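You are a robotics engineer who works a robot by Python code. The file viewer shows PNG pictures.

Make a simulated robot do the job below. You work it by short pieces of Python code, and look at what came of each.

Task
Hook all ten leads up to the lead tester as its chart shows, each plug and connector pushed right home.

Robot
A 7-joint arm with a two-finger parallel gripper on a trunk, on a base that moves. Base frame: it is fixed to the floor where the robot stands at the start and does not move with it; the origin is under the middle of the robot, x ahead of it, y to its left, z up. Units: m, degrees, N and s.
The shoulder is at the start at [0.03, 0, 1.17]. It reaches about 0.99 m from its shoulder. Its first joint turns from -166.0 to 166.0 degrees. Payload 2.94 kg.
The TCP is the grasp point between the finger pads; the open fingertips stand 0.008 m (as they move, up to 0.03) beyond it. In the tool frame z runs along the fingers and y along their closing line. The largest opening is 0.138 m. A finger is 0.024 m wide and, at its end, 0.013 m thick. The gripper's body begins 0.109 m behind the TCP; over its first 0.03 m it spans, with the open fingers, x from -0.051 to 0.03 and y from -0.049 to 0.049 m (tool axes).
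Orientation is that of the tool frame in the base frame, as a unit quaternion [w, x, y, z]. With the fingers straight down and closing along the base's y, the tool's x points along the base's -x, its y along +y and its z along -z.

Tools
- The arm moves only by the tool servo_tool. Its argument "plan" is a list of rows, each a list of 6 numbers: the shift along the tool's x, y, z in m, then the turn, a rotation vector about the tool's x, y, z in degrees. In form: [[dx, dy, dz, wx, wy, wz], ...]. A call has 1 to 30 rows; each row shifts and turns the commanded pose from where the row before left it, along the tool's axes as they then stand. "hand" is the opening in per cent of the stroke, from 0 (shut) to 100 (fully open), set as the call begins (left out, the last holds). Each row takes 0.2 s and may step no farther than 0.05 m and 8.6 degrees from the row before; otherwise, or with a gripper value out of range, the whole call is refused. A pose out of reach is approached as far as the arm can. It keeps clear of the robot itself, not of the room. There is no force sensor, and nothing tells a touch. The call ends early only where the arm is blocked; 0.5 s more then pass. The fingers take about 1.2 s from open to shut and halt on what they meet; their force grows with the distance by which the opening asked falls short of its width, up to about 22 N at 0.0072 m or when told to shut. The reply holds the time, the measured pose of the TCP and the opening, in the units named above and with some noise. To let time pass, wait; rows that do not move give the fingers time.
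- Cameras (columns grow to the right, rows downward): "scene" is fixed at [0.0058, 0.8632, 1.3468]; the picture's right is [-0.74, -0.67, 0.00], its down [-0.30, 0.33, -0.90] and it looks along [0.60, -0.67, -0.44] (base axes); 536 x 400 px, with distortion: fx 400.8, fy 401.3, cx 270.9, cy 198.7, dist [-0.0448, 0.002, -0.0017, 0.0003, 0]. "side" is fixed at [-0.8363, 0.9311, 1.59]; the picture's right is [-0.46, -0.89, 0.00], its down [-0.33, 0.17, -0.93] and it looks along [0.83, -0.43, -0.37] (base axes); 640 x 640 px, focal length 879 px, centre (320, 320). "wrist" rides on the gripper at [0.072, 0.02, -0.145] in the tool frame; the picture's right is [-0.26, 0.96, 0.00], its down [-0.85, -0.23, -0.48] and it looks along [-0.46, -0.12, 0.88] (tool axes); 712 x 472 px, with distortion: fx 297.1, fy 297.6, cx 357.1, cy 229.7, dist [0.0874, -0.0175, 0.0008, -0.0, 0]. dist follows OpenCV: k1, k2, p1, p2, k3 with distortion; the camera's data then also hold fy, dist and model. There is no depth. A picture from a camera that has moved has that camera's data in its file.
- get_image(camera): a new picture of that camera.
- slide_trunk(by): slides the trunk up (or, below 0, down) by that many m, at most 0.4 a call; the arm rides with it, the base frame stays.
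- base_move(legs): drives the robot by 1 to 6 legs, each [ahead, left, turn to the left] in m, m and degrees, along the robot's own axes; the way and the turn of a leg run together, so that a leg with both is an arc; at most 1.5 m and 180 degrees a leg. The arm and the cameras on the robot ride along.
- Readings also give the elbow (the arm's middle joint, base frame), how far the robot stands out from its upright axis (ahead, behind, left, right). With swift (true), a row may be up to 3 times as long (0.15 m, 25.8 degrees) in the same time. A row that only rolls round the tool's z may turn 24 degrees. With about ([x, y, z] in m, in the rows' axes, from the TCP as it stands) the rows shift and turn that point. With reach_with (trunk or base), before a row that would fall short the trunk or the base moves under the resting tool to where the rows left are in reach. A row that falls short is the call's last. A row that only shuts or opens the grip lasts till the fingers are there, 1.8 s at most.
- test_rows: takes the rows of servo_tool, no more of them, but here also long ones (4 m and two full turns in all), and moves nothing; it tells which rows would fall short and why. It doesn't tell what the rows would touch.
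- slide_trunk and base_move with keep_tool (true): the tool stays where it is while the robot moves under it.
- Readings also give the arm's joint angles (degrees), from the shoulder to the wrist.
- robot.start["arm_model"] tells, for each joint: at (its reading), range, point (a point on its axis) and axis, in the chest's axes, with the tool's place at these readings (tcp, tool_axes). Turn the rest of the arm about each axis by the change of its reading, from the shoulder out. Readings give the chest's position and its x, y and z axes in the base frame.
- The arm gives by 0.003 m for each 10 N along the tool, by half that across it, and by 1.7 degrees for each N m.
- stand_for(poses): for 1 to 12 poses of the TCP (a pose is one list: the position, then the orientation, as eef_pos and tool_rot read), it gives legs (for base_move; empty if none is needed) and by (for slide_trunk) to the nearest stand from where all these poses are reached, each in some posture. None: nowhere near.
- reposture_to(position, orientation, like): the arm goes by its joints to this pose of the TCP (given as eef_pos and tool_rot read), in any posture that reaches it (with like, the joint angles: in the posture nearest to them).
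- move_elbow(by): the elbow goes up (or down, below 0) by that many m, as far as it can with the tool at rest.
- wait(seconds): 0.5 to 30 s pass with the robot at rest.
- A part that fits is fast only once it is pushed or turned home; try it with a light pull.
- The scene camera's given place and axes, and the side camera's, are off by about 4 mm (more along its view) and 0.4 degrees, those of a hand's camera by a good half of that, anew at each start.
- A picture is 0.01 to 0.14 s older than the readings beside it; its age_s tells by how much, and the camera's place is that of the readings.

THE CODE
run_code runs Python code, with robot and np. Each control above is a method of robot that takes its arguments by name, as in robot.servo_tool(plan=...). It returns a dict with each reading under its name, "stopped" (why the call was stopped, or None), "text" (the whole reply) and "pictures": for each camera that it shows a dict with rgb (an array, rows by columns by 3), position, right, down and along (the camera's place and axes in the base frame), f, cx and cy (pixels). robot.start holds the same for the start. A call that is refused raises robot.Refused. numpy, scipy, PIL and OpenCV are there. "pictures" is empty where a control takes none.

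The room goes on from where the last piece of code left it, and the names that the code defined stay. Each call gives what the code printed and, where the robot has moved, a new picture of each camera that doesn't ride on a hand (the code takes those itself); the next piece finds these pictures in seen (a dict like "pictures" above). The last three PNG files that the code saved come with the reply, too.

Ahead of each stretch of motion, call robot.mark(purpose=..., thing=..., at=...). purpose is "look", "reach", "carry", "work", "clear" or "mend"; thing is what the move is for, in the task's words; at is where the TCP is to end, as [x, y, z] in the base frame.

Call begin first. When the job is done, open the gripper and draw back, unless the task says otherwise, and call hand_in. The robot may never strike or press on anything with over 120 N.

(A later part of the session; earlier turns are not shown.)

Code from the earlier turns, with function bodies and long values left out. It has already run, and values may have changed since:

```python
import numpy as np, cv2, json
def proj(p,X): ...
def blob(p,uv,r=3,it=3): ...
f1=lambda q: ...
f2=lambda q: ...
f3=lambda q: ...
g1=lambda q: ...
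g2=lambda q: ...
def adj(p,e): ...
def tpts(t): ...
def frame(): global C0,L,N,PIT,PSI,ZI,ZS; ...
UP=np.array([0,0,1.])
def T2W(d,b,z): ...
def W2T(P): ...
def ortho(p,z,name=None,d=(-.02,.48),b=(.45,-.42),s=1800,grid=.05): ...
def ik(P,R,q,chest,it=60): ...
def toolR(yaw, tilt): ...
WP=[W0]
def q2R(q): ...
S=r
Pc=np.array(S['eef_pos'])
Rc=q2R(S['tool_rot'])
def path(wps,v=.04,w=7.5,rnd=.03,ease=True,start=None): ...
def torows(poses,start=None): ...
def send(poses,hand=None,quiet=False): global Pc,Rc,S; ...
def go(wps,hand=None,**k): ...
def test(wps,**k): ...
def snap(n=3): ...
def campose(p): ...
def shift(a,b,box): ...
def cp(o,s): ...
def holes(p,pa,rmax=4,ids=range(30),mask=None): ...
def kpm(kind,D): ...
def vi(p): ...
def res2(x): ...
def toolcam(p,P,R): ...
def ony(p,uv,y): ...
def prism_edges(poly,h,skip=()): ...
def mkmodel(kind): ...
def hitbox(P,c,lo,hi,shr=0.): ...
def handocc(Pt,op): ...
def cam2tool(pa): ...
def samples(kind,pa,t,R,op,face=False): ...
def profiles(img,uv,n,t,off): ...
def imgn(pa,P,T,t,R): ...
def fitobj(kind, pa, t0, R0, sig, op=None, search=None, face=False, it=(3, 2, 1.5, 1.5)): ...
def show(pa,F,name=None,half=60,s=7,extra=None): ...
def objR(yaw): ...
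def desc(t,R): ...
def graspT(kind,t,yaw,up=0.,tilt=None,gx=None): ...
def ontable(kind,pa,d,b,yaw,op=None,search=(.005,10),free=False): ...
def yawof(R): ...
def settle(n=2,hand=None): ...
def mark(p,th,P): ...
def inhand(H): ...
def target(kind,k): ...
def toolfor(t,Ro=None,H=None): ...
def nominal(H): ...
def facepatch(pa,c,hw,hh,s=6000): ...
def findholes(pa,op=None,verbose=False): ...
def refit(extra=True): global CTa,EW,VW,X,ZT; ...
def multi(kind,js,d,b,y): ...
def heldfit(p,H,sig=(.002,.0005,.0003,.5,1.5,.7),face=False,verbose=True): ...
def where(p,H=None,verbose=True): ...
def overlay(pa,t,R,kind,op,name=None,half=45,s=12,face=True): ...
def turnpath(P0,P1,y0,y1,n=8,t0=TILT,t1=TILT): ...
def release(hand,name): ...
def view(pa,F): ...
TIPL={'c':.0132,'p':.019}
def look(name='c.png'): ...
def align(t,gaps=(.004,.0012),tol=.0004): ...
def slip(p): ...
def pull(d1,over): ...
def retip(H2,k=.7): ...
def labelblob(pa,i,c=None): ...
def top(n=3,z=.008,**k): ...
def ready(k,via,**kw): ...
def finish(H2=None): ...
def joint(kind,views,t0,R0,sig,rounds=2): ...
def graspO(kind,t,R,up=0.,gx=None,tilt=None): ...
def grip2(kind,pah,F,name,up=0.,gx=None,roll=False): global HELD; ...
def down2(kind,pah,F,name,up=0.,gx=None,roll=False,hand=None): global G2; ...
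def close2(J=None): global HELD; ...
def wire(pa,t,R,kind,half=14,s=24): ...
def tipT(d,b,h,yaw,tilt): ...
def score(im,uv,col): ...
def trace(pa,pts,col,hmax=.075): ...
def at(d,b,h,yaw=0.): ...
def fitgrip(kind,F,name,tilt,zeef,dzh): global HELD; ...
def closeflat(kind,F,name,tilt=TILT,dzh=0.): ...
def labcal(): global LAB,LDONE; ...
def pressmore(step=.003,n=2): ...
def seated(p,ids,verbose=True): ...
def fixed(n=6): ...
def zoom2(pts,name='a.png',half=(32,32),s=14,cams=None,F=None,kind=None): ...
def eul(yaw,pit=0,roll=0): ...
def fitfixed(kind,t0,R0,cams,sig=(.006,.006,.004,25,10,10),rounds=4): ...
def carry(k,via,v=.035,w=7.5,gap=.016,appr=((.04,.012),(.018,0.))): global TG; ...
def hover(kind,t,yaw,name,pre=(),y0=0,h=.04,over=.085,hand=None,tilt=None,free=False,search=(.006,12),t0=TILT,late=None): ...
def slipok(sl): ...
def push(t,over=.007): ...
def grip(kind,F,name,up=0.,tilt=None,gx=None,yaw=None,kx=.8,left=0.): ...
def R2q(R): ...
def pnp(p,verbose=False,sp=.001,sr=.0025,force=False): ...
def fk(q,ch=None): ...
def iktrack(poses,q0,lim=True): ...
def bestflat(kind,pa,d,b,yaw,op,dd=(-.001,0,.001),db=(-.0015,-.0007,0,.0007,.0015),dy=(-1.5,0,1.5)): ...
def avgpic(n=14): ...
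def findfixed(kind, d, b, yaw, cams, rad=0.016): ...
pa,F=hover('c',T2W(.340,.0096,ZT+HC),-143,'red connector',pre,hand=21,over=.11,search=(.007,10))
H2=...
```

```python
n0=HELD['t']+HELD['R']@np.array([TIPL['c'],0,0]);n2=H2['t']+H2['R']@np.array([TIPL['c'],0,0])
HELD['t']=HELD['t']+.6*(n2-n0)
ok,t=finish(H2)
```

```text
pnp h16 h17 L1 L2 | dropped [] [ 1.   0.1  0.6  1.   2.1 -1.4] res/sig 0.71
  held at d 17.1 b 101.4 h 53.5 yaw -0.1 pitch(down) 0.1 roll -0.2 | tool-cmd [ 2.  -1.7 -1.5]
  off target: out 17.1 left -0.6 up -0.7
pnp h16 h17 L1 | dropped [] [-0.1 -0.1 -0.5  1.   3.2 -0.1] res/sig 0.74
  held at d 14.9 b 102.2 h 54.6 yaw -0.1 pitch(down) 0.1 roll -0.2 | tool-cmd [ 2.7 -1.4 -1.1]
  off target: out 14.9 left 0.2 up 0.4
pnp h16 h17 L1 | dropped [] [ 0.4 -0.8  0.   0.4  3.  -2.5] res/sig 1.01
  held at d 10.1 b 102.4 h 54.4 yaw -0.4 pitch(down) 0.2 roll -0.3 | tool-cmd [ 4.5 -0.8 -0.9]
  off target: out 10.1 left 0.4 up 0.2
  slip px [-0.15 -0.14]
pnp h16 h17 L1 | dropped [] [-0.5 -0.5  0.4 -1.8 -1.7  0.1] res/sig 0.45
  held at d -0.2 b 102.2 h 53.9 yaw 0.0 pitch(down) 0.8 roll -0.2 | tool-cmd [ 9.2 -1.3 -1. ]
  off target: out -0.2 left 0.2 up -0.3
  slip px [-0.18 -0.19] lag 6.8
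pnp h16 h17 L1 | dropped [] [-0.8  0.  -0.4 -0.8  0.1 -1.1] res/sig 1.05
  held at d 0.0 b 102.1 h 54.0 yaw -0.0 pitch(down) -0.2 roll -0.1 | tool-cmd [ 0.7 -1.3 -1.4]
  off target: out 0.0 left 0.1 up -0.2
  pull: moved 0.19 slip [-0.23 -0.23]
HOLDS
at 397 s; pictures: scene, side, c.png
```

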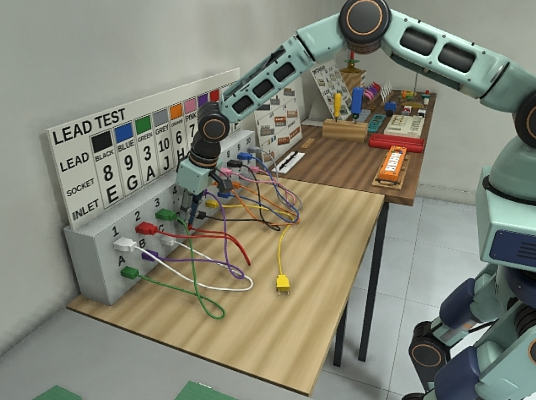

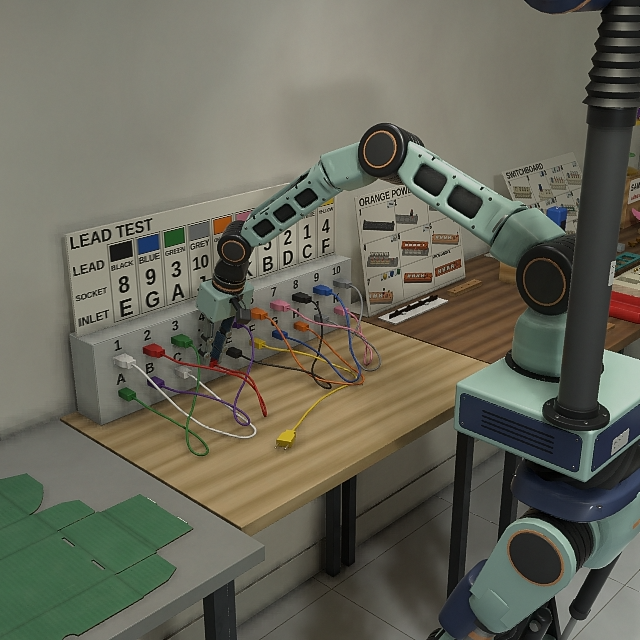

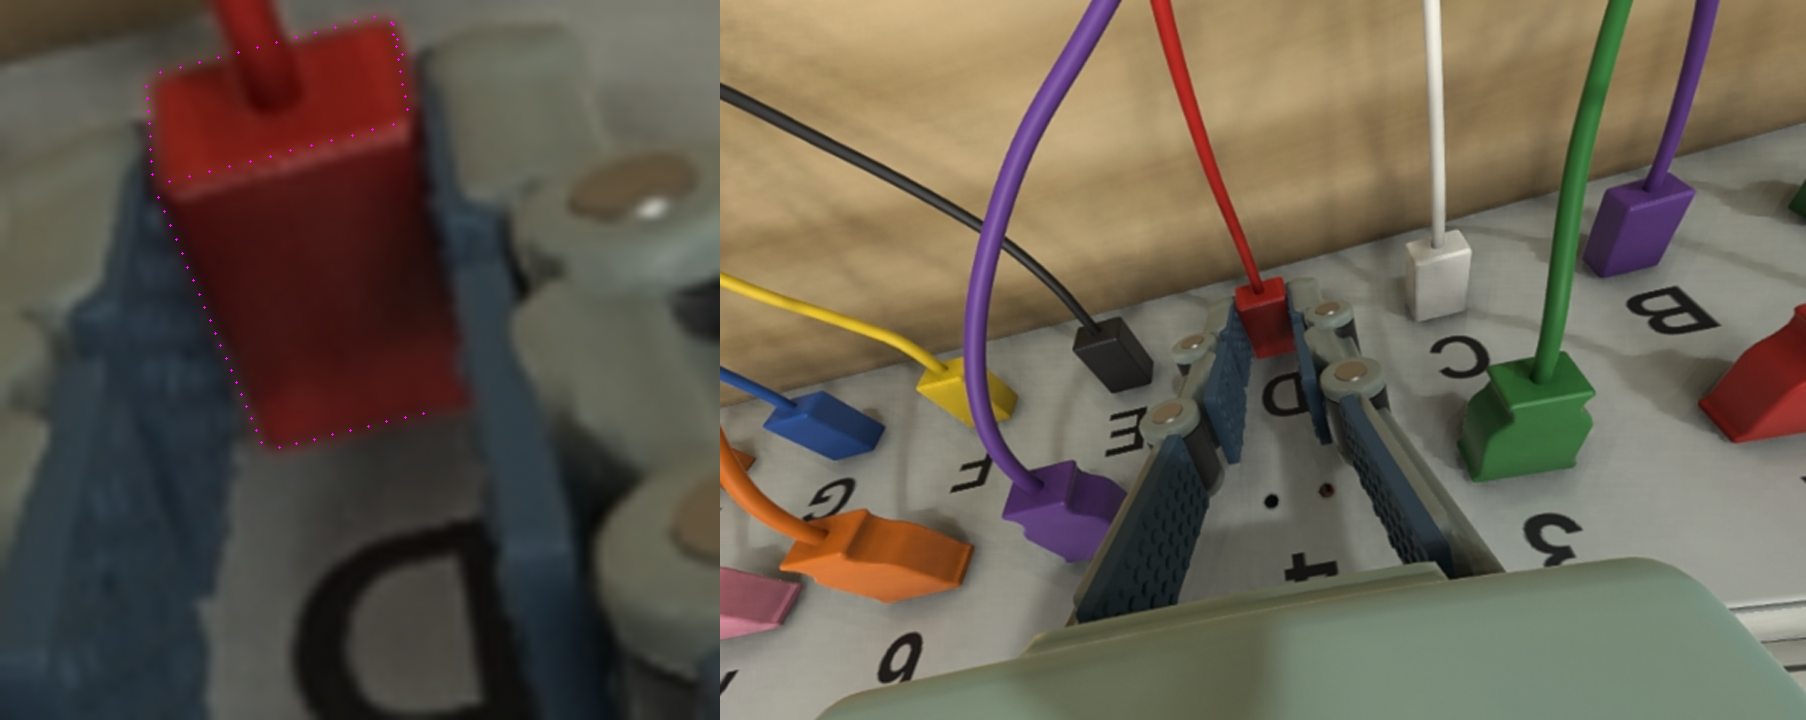

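```python
cams=fixed()
Jy=findfixed('p',.308,.174,111,cams)
print(desc(Jy['t'],Jy['R']))
zoom2(Jy['t'][None] ,'a.png',cams=cams,F=Jy,kind='p')
top()
```

```text
d 310.5 b 175.8 h 7.5 yaw 114.7 pitch(down) -0.0 roll -1.2
at 397 s; pictures: a.png, b.png, c.png
```

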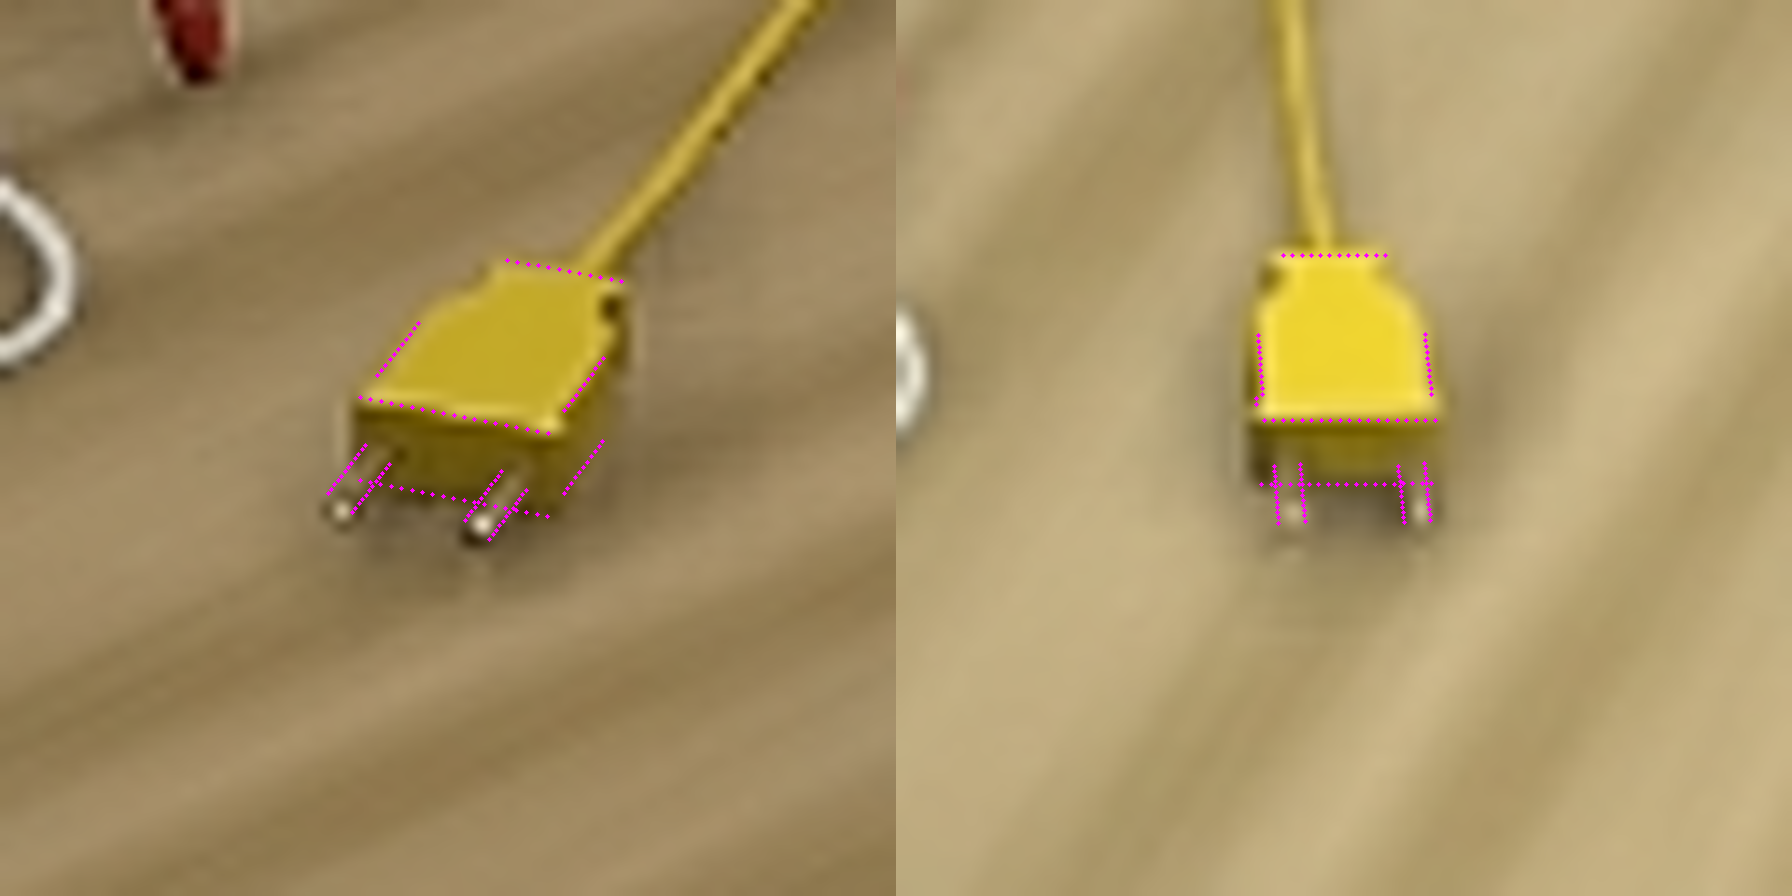

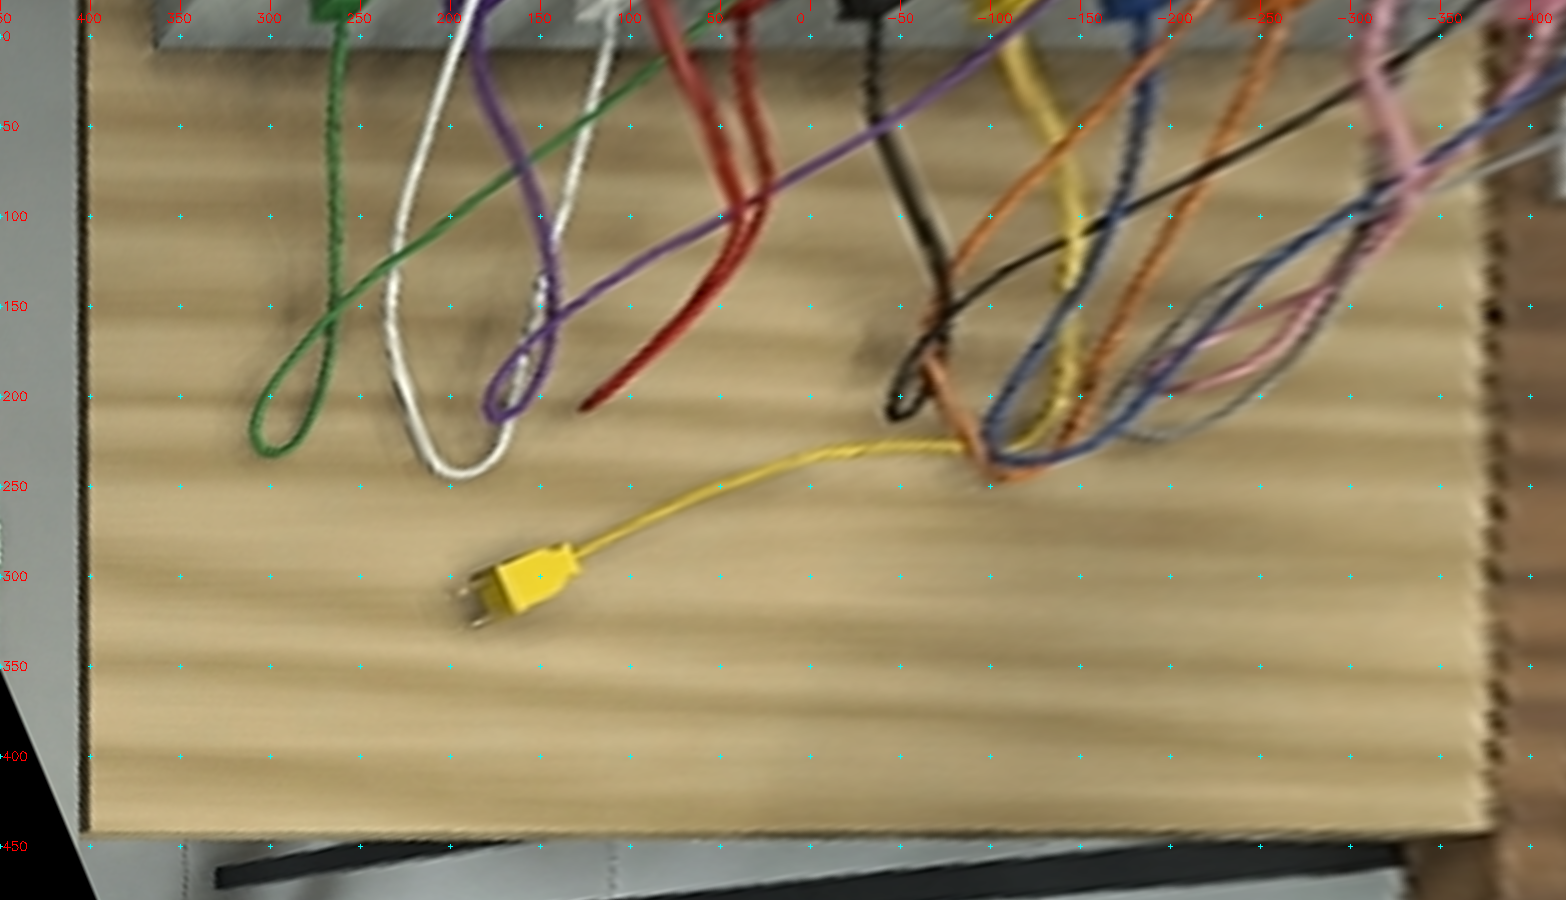

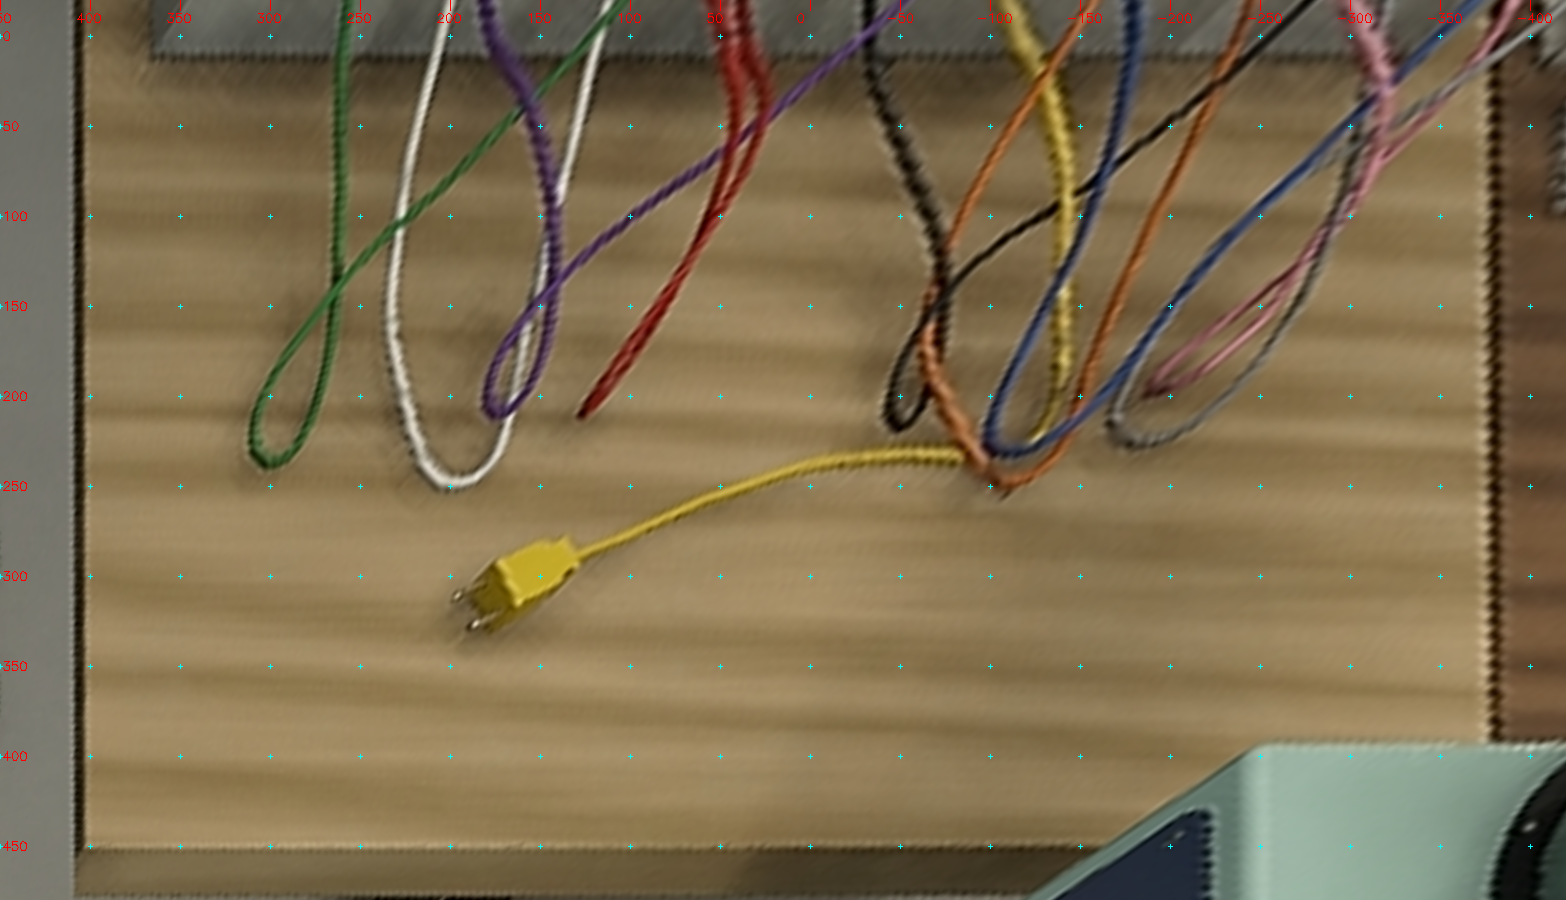

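```python
mark('clear','red connector',Pc-N*.05+UP*.135)
send([(Pc,Rc)],hand=20,quiet=True)
pre=[(Pc-N*.008+UP*.025,Rc),(Pc-N*.022+UP*.09,Rc),(Pc-N*.06+UP*.135,toolR(8,20))]
pa,F=hover('p',Jy['t'],114,'yellow plug',pre,y0=8,hand=26,over=.11,search=(.007,10))
```

```text
t 402.0 at dbz [300.2 152.7 852.4] err dbz [ 2.7 -0.9 -1.9] rot [-0.31  0.23  0.1 ] open 0.0362 q [34.8, 67.6, 59.7, 106.4, -51.0, 46.7, -67.9] 
yellow plug d 309.0 b 176.4 h 6.2 yaw 114.8 pitch(down) 0.1 roll -0.2 0.29 115 holes 0
at 402 s; pictures: scene, side, a.png
```

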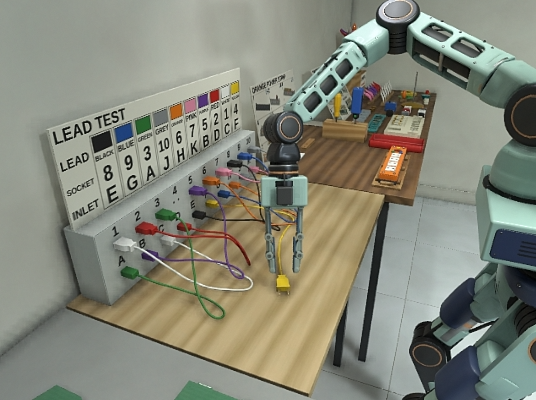

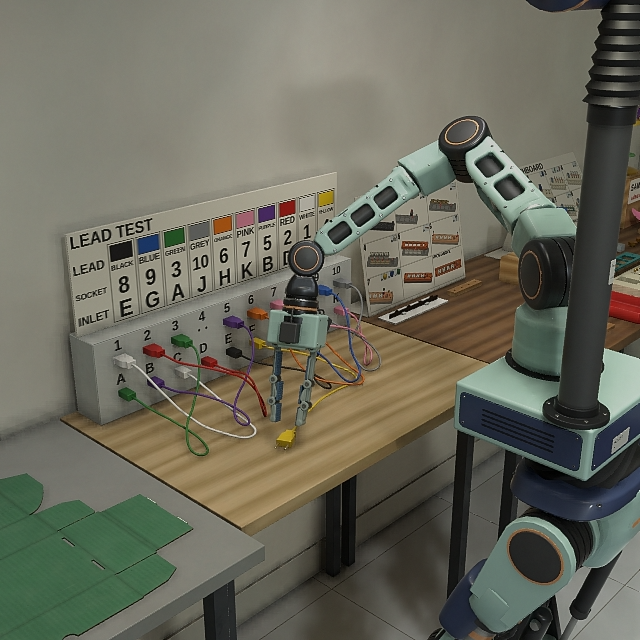

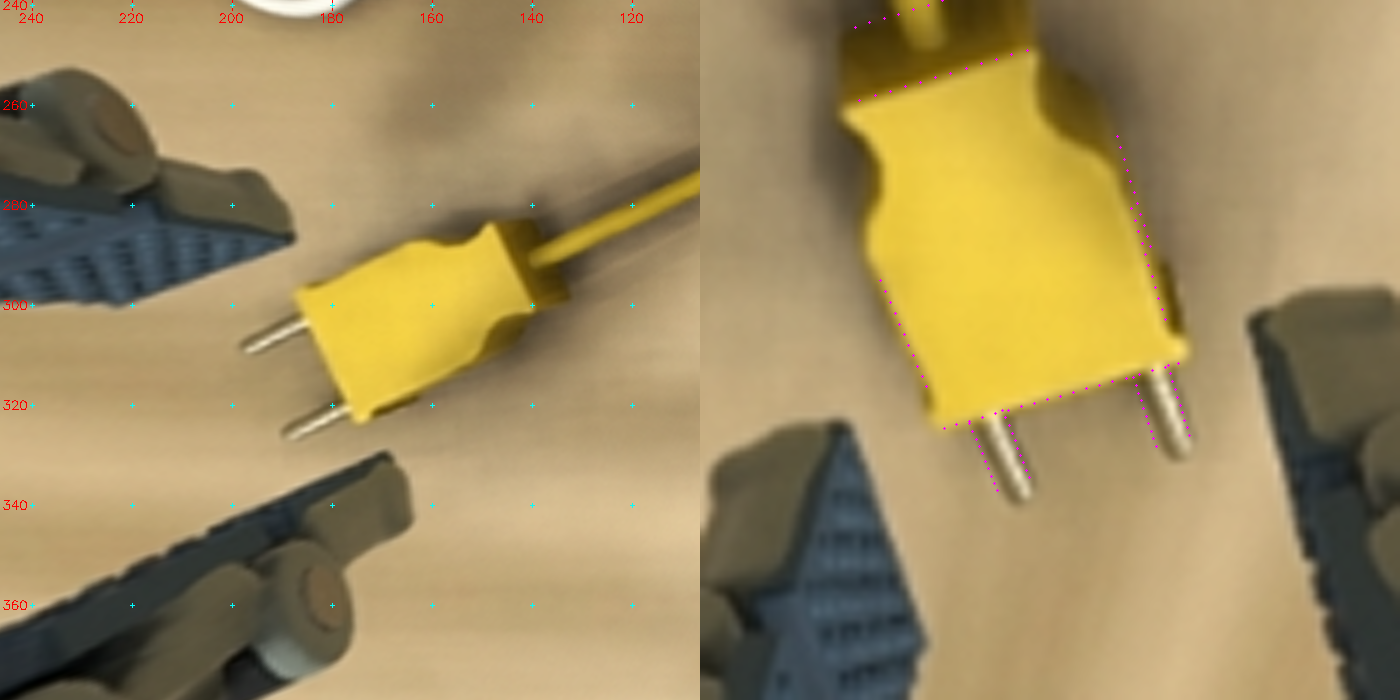

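```python
pa,F2=grip('p',F,'yellow plug',kx=.7,up=.0005)
print(HELD['t'],S['opening'])
```

```text
hover err [ 0.7924 -0.0322 -1.5347] 0
down: off [ 2.  -0.1 -0.4]
t 403.7 at dbz [297.8 153.4 814.2] err dbz [ 2.1 -0.3 -1.9] rot [-0.01  0.04  0.01] open 0.0282 q [32.7, 71.2, 56.1, 104.4, -53.5, 44.0, -69.0] 
pnp  | dropped [] [0. 0. 0. 0. 0. 0.] res/sig -
z cam/eef/cmd [-2.6 -1.8  0. ] free-height fit [ 0.4  -0.09 -0.49 -0.05  0.15  0.08]
gripped d 309.7 b 175.6 h 6.1 yaw 115.2 pitch(down) 0.5 roll -0.0 0.21 77 in hand: fwd 14.95 left 0.61 up 0.98 yaw 0.4 pitch(down) 0.5 roll -0.2
[-0.0144  0.0006  0.0329] 0.0282
at 404 s; pictures: scene, side, b.png
```

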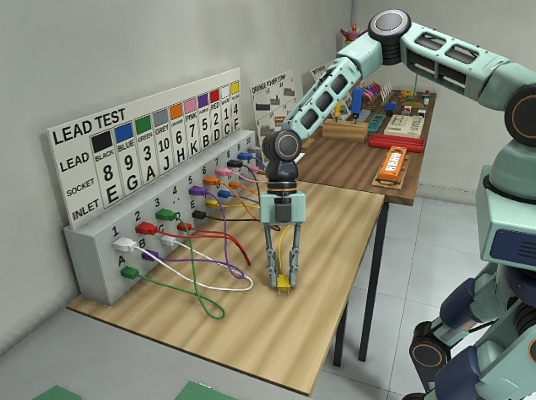

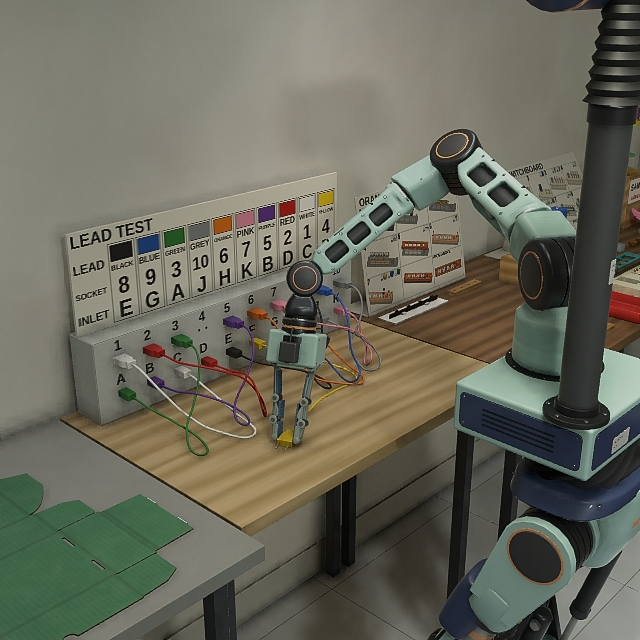

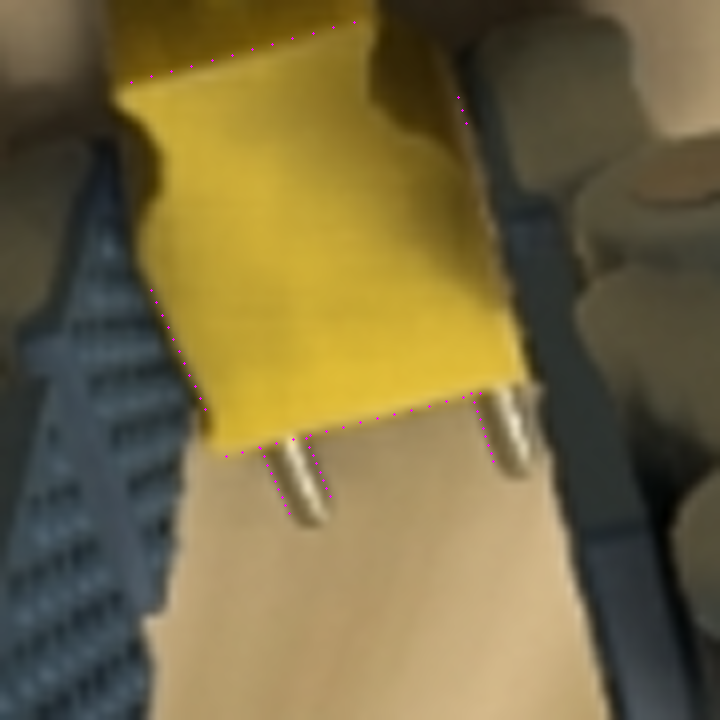

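```python
pa,t,R,H2=ready(3,[at(308,172,45,114),at(268,138,115,80),at(190,112,148,35),at(115,102,146,4)],v=.03,appr=((.034,.018),(.016,0.)))
```

```text
t 408.4 at dbz [ 53.8 101.4 930.5] err dbz [ 2.7 -1.1 -3.5] rot [-0.29 -0.   -0.05] open 0.0282 q [3.3, 52.4, 22.0, 78.3, -35.5, 36.1, 33.7] 
pnp h17 L5 L12 L13 L15 L16 | dropped ['L11'] [-0.1 -0.   0.3 -0.1 -1.   0.5] res/sig 0.4
  held at d 30.9 b 98.5 h 120.1 yaw -0.1 pitch(down) 0.1 roll -0.3 | tool-cmd [ 1.9 -3.3 -4.1]
  off target: out 30.9 left -3.5 up -4.1
pnp h17 L5 L12 L13 L15 L16 | dropped ['L11'] [-0.1 -0.   0.3 -0.1 -1.   0.5] res/sig 0.4
d 31.2 b 98.6 h 120.1 yaw 0.6 pitch(down) 0.2 roll -0.4 0.11 79 | in hand: fwd 14.70 left 0.65 up 0.99 yaw 0.7 pitch(down) 0.1 roll -0.0
at 409 s; pictures: scene, side, c.png
```

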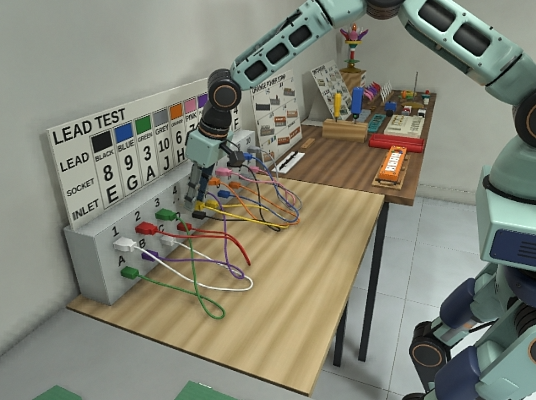

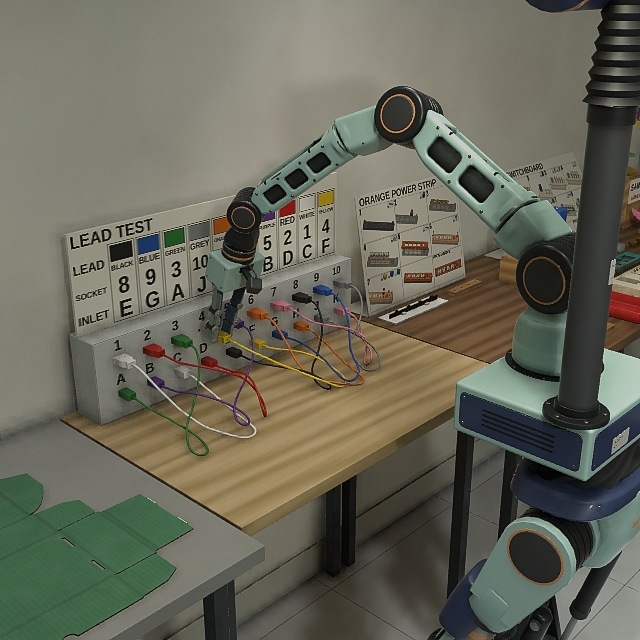

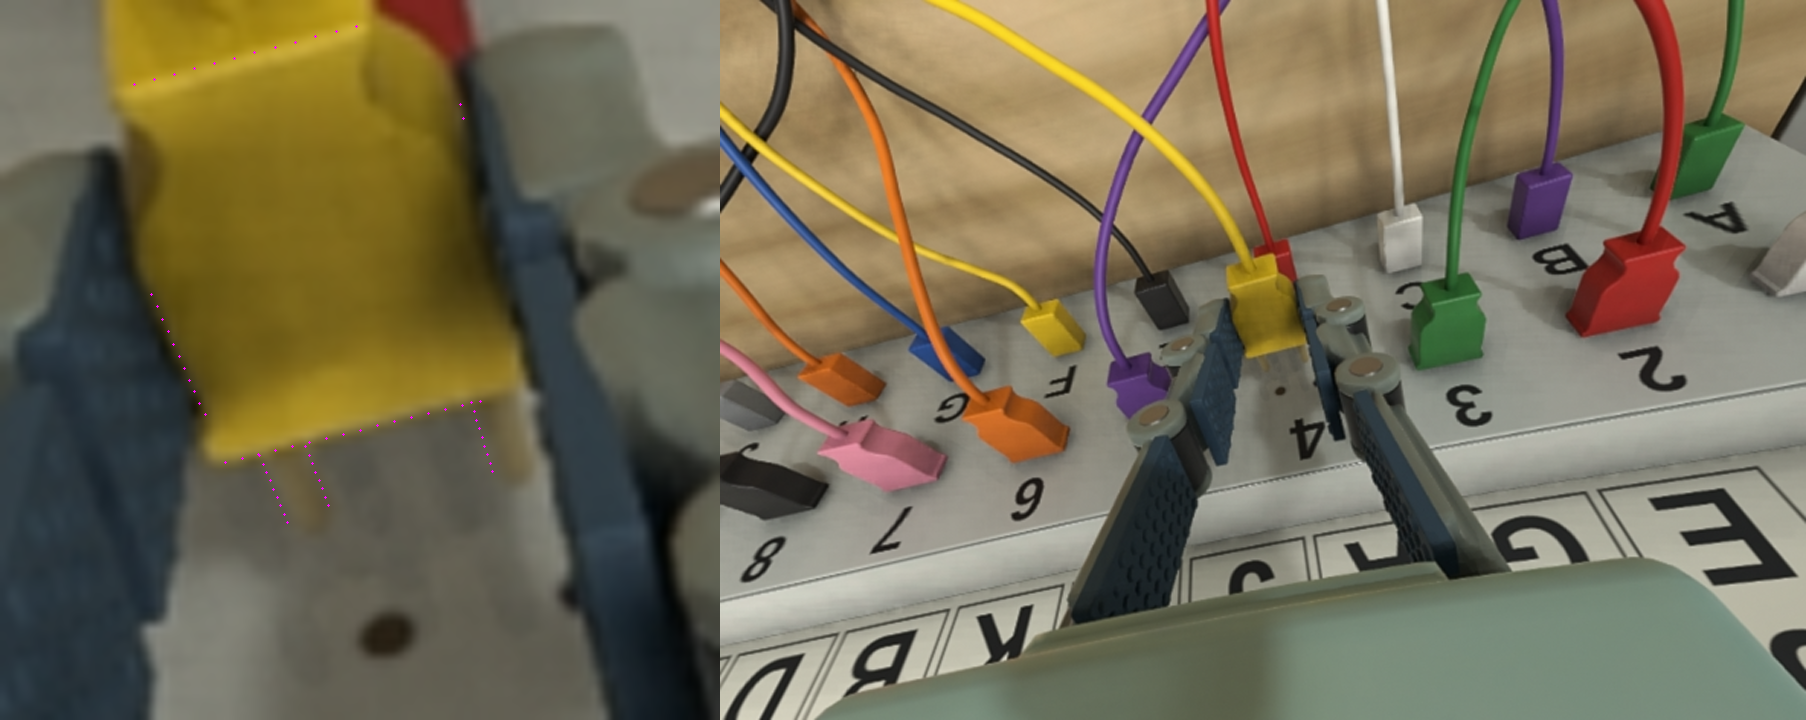

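```python
retip(H2)
pa,t,R=where(WP[-1],verbose=False)
pa,t,R=align(t,gaps=(.003,.001),tol=.0005)
q=t-TG
if abs(q@L)<.0008 and abs(q[2])<.0008: ok,t=push(t)
```

```text
in hand: fwd 14.70 left 0.81 up 0.98 yaw 0.0 pitch(down) 0.0 roll 0.0
pnp L5 L12 L13 L15 L16 | dropped [] [-0.2  0.5  0.7 -0.2 -0.4  0.5] res/sig 0.52
  held at d 22.4 b 102.8 h 126.2 yaw -0.0 pitch(down) 0.1 roll -0.3 | tool-cmd [ 2.3 -2.6 -2.1]
  off target: out 22.4 left 0.8 up 2.0
pnp L5 L12 L13 L15 L16 | dropped ['L11'] [-0.2 -1.1 -0.9  0.3  1.1 -0.8] res/sig 0.23
  held at d 21.5 b 103.2 h 124.0 yaw -0.1 pitch(down) 0.1 roll -0.3 | tool-cmd [ 3.7 -1.4 -2.3]
  off target: out 21.5 left 1.2 up -0.2
at 411 s; pictures: scene, side, c.png
```

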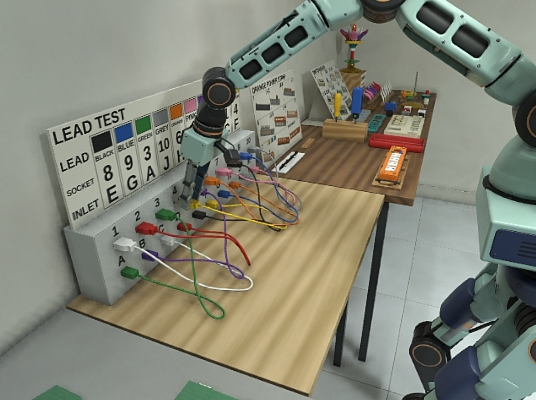

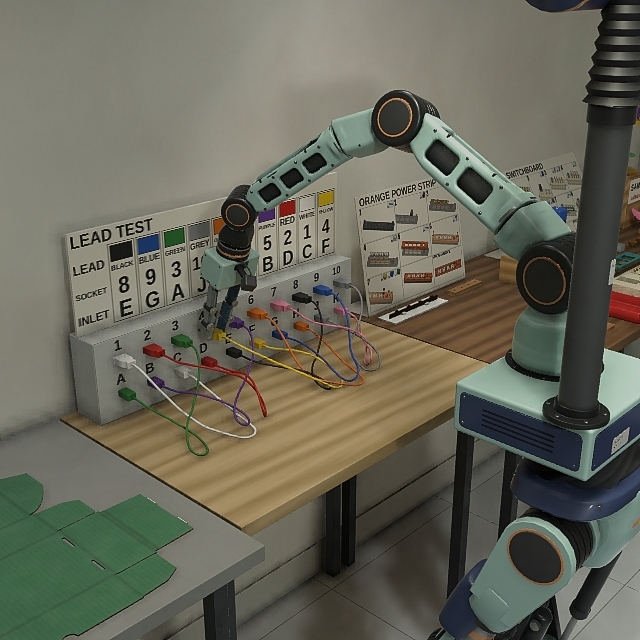

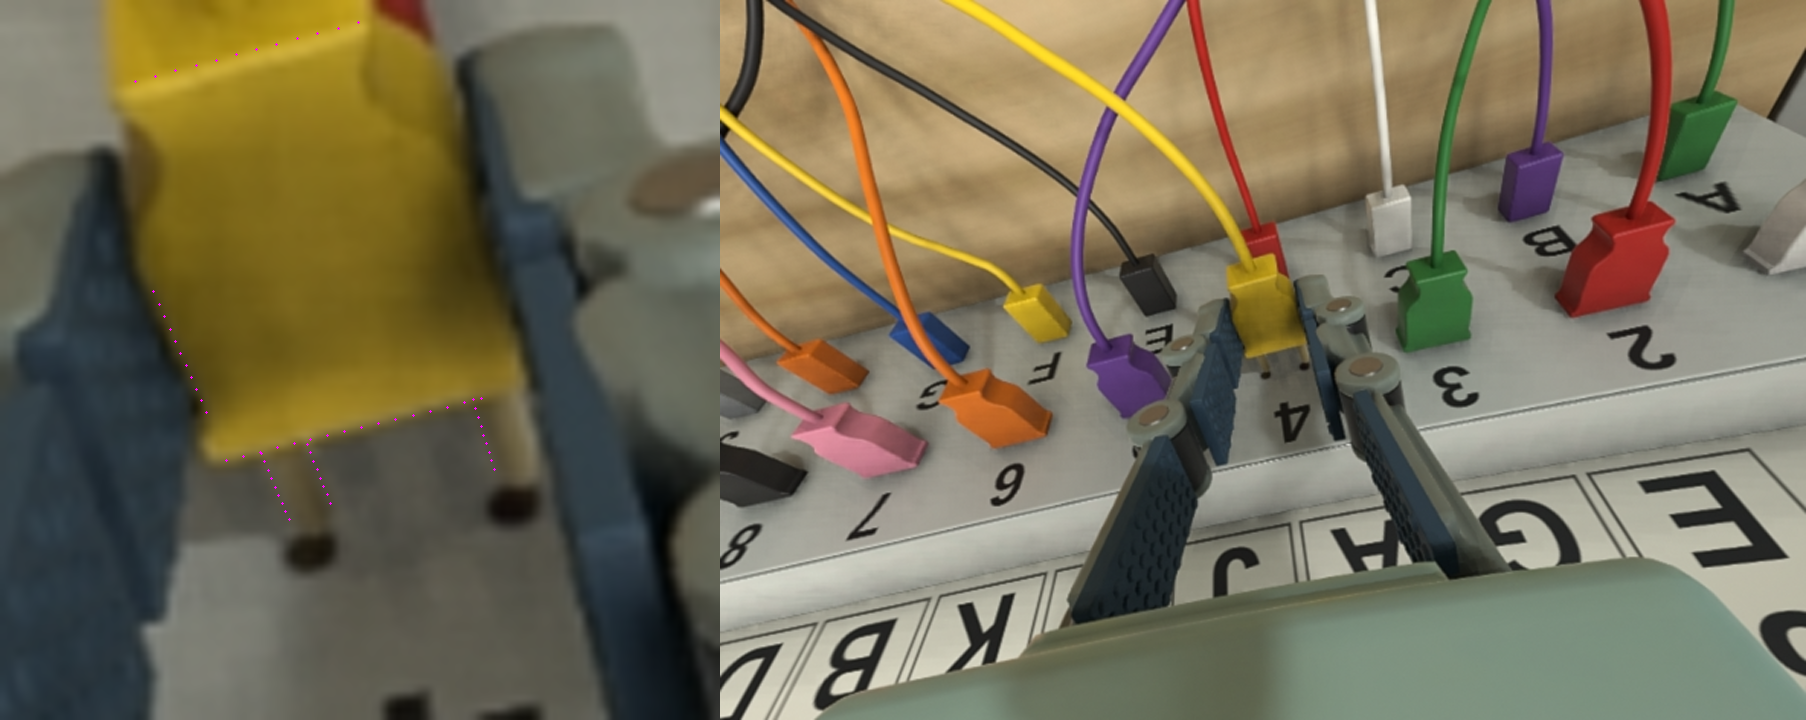

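```python
pa,t,R=align(t,gaps=(.0012,),tol=.0005)
q=t-TG
if abs(q@L)<.0008 and abs(q[2])<.0008: ok,t=push(t)
```

```text
pnp L5 L12 L13 L15 L16 | dropped [] [-0.1  0.3  0.3  0.4 -0.1 -0.1] res/sig 0.38
  held at d 18.8 b 102.0 h 124.8 yaw -0.0 pitch(down) 0.1 roll -0.3 | tool-cmd [ 2.3 -1.4 -1.7]
  off target: out 18.8 left 0.0 up 0.6
pnp L5 L12 L13 L15 L16 | dropped ['L11'] [-0.1 -0.5 -1.1 -0.5  0.8  0. ] res/sig 0.26
  held at d 13.1 b 102.1 h 124.3 yaw -0.1 pitch(down) 0.1 roll -0.3 | tool-cmd [ 2.6 -1.2 -1.7]
  off target: out 13.1 left 0.1 up 0.0
  slip px [ 0.06 -0.04]
pnp L5 L12 L13 L15 L16 | dropped [] [-0.8  0.7  0.   0.5 -0.8  0.1] res/sig 0.25
  held at d -1.1 b 102.4 h 123.8 yaw -0.2 pitch(down) 0.7 roll -0.4 | tool-cmd [ 8.  -0.8 -2. ]
  off target: out -1.1 left 0.4 up -0.5
  slip px [ 0.52 -1.04] lag 5.9
pnp L5 L12 L13 L15 L16 | dropped ['L11'] [-0.9  0.3 -0.6  0.3  0.2 -0.6] res/sig 0.21
  held at d -1.1 b 102.4 h 123.6 yaw -0.2 pitch(down) -0.2 roll -0.3 | tool-cmd [ 0.1 -0.9 -2.6]
  off target: out -1.1 left 0.4 up -0.7
  pull: moved -0.06 slip [ 0.39 -1.04]
HOLDS
at 415 s; pictures: scene, side, c.png
```

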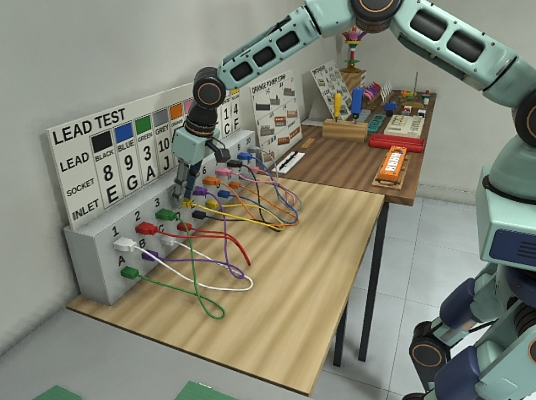

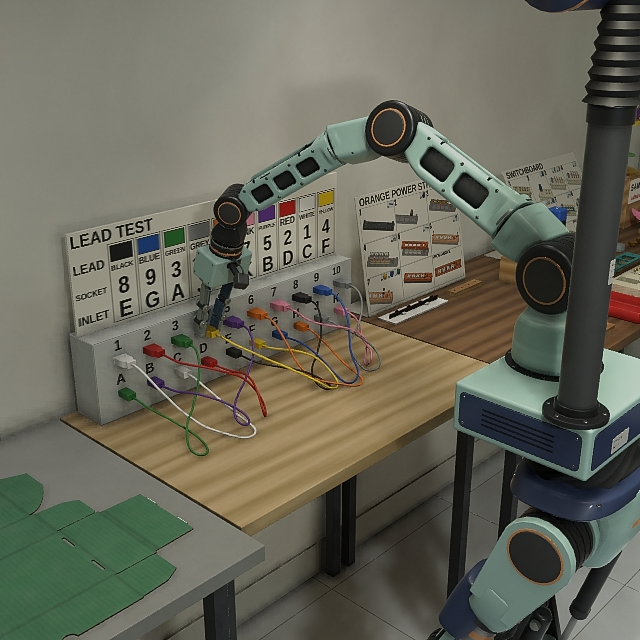

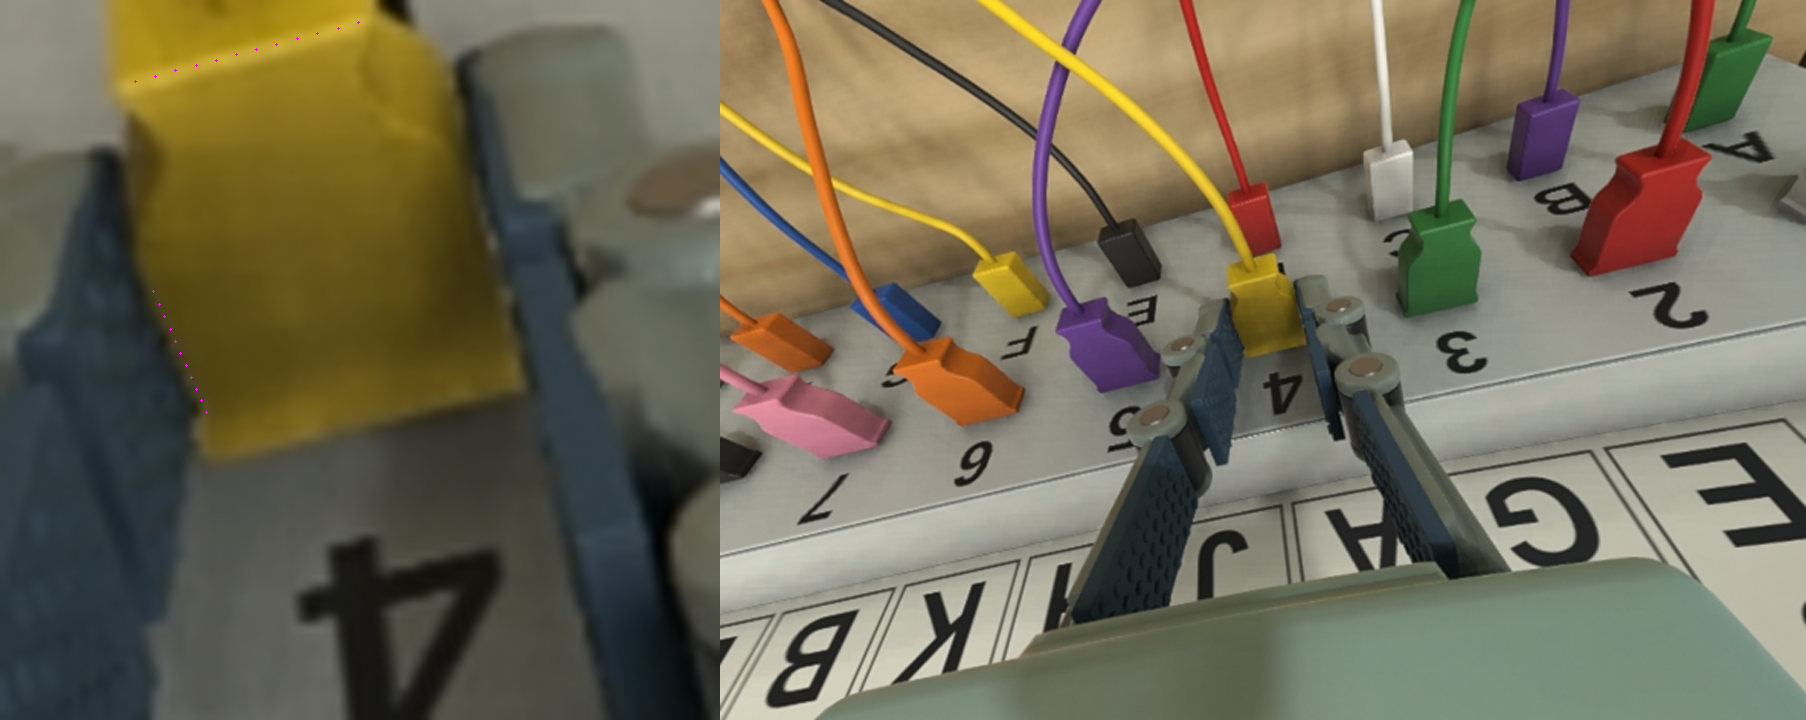

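```python
ids=[(kd,k) for kd in 'pc' for k in range(10) if (kd,k)!=('p',3)]
pa,out=seated(WP[-1],ids)
for tilt,d,h in [(20,.17,.22),(30,.2,.2),(35,.2,.2)]:
    P,R=tipT(d,-.03,h,0,tilt)
    print(tilt,P,robot.test_rows(plan=torows([(P,R)]))['text'][:120])
```

```text
p 1 d -0.2 b 238.1 h 124.3 yaw -0.1 pitch(down) -0.0 roll -0.5 0.15 73
p 2 d 0.8 b 170.3 h 124.4 yaw -0.3 pitch(down) -0.1 roll 0.1 0.15 71
p 4 d -0.1 b 33.8 h 124.4 yaw 0.3 pitch(down) 0.0 roll 0.0 0.1 58
p 5 d -0.0 b -33.9 h 124.2 yaw -0.1 pitch(down) -0.1 roll 0.1 0.09 75
p 6 d 0.5 b -102.0 h 124.3 yaw -0.1 pitch(down) 0.1 roll -0.1 0.14 76
c 0 d 0.1 b 305.8 h 54.0 yaw 0.2 pitch(down) -0.5 roll -0.2 0.28 101
c 1 d -0.1 b 238.3 h 54.3 yaw -0.1 pitch(down) -0.1 roll -0.4 0.2 117
c 2 d 0.2 b 170.3 h 54.2 yaw -0.0 pitch(down) -0.1 roll -0.2 0.19 107
c 3 d -0.1 b 102.4 h 54.2 yaw -0.2 pitch(down) -0.1 roll -0.3 0.32 108
c 4 d 0.4 b 34.1 h 54.2 yaw 0.1 pitch(down) 0.0 roll -0.2 0.28 117
c 5 d 0.3 b -33.9 h 54.1 yaw -0.1 pitch(down) -0.1 roll -0.0 0.23 115
c 6 d 0.2 b -101.9 h 54.1 yaw -0.1 pitch(down) -0.2 roll -0.2 0.31 110
c 7 d 0.1 b -169.8 h 54.0 yaw -0.1 pitch(down) -0.3 roll -0.4 0.26 119
20 [0.6286 0.1865 1.0273] every row is in reach
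30 [0.5959 0.1753 1.0052] every row is in reach
35 [0.5939 0.1746 1.0038] every row is in reach
at 415 s; pictures: scene, side
```

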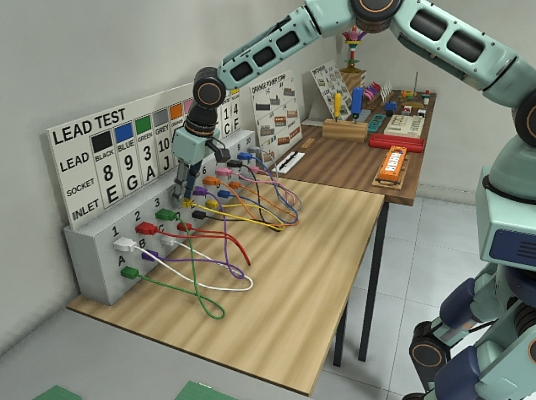

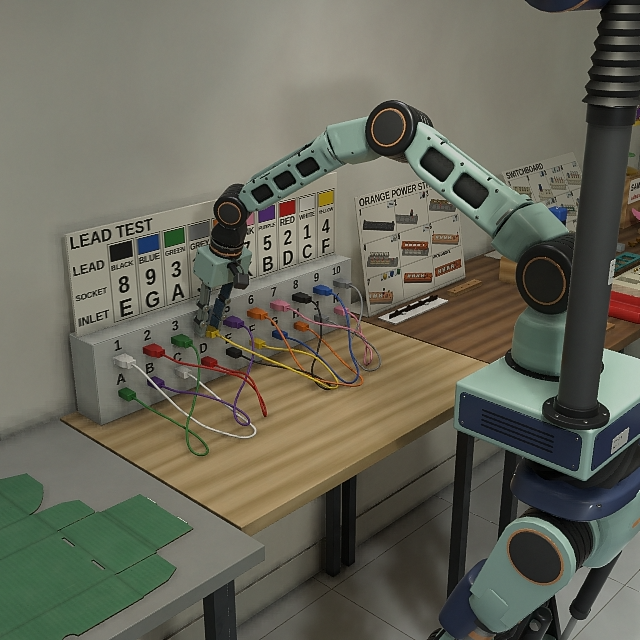

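```python
import copy
p=WP[-1];pa,_=pnp(p,False)
pt,Rt=cam2tool(pa)
def fake(P,R):
    c=dict(pa);M=R@Rt.T
    c['position']=P+M@(np.array(pa['position'])-pt)
    for k in('right','down','along'):c[k]=M@np.array(pa[k])
    return c
pts=np.array([target(kd,k)-N*.015 for kd in 'pc' for k in range(10)])
for tilt,d,b,h in [(20,.13,-.01,.22),(20,.15,-.01,.24),(30,.15,-.01,.23),(35,.16,-.01,.24),(40,.17,-.01,.24)]:
    P,R=tipT(d,b,h,0,tilt);u=proj(fake(P,R),pts)
    print(tilt,d,h,u[[0,4,5,9,10,14,19]].round().astype(int).tolist(),robot.test_rows(plan=torows([(P,R)]))['text'][:40])
```

```text
20 0.13 0.22 [[707, 138], [413, 209], [355, 224], [139, 276], [650, 103], [402, 171], [160, 233]] every row is in reach
20 0.15 0.24 [[677, 144], [412, 209], [358, 222], [158, 271], [629, 112], [401, 174], [176, 231]] every row is in reach
30 0.15 0.23 [[679, 120], [408, 191], [353, 205], [149, 255], [635, 80], [396, 149], [161, 211]] every row is in reach
35 0.16 0.24 [[665, 106], [404, 176], [350, 190], [153, 240], [627, 64], [392, 134], [161, 196]] every row is in reach
40 0.17 0.24 [[657, 97], [401, 168], [349, 182], [154, 231], [625, 51], [390, 123], [158, 186]] every row is in reach
at 415 s; pictures: scene, side
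```

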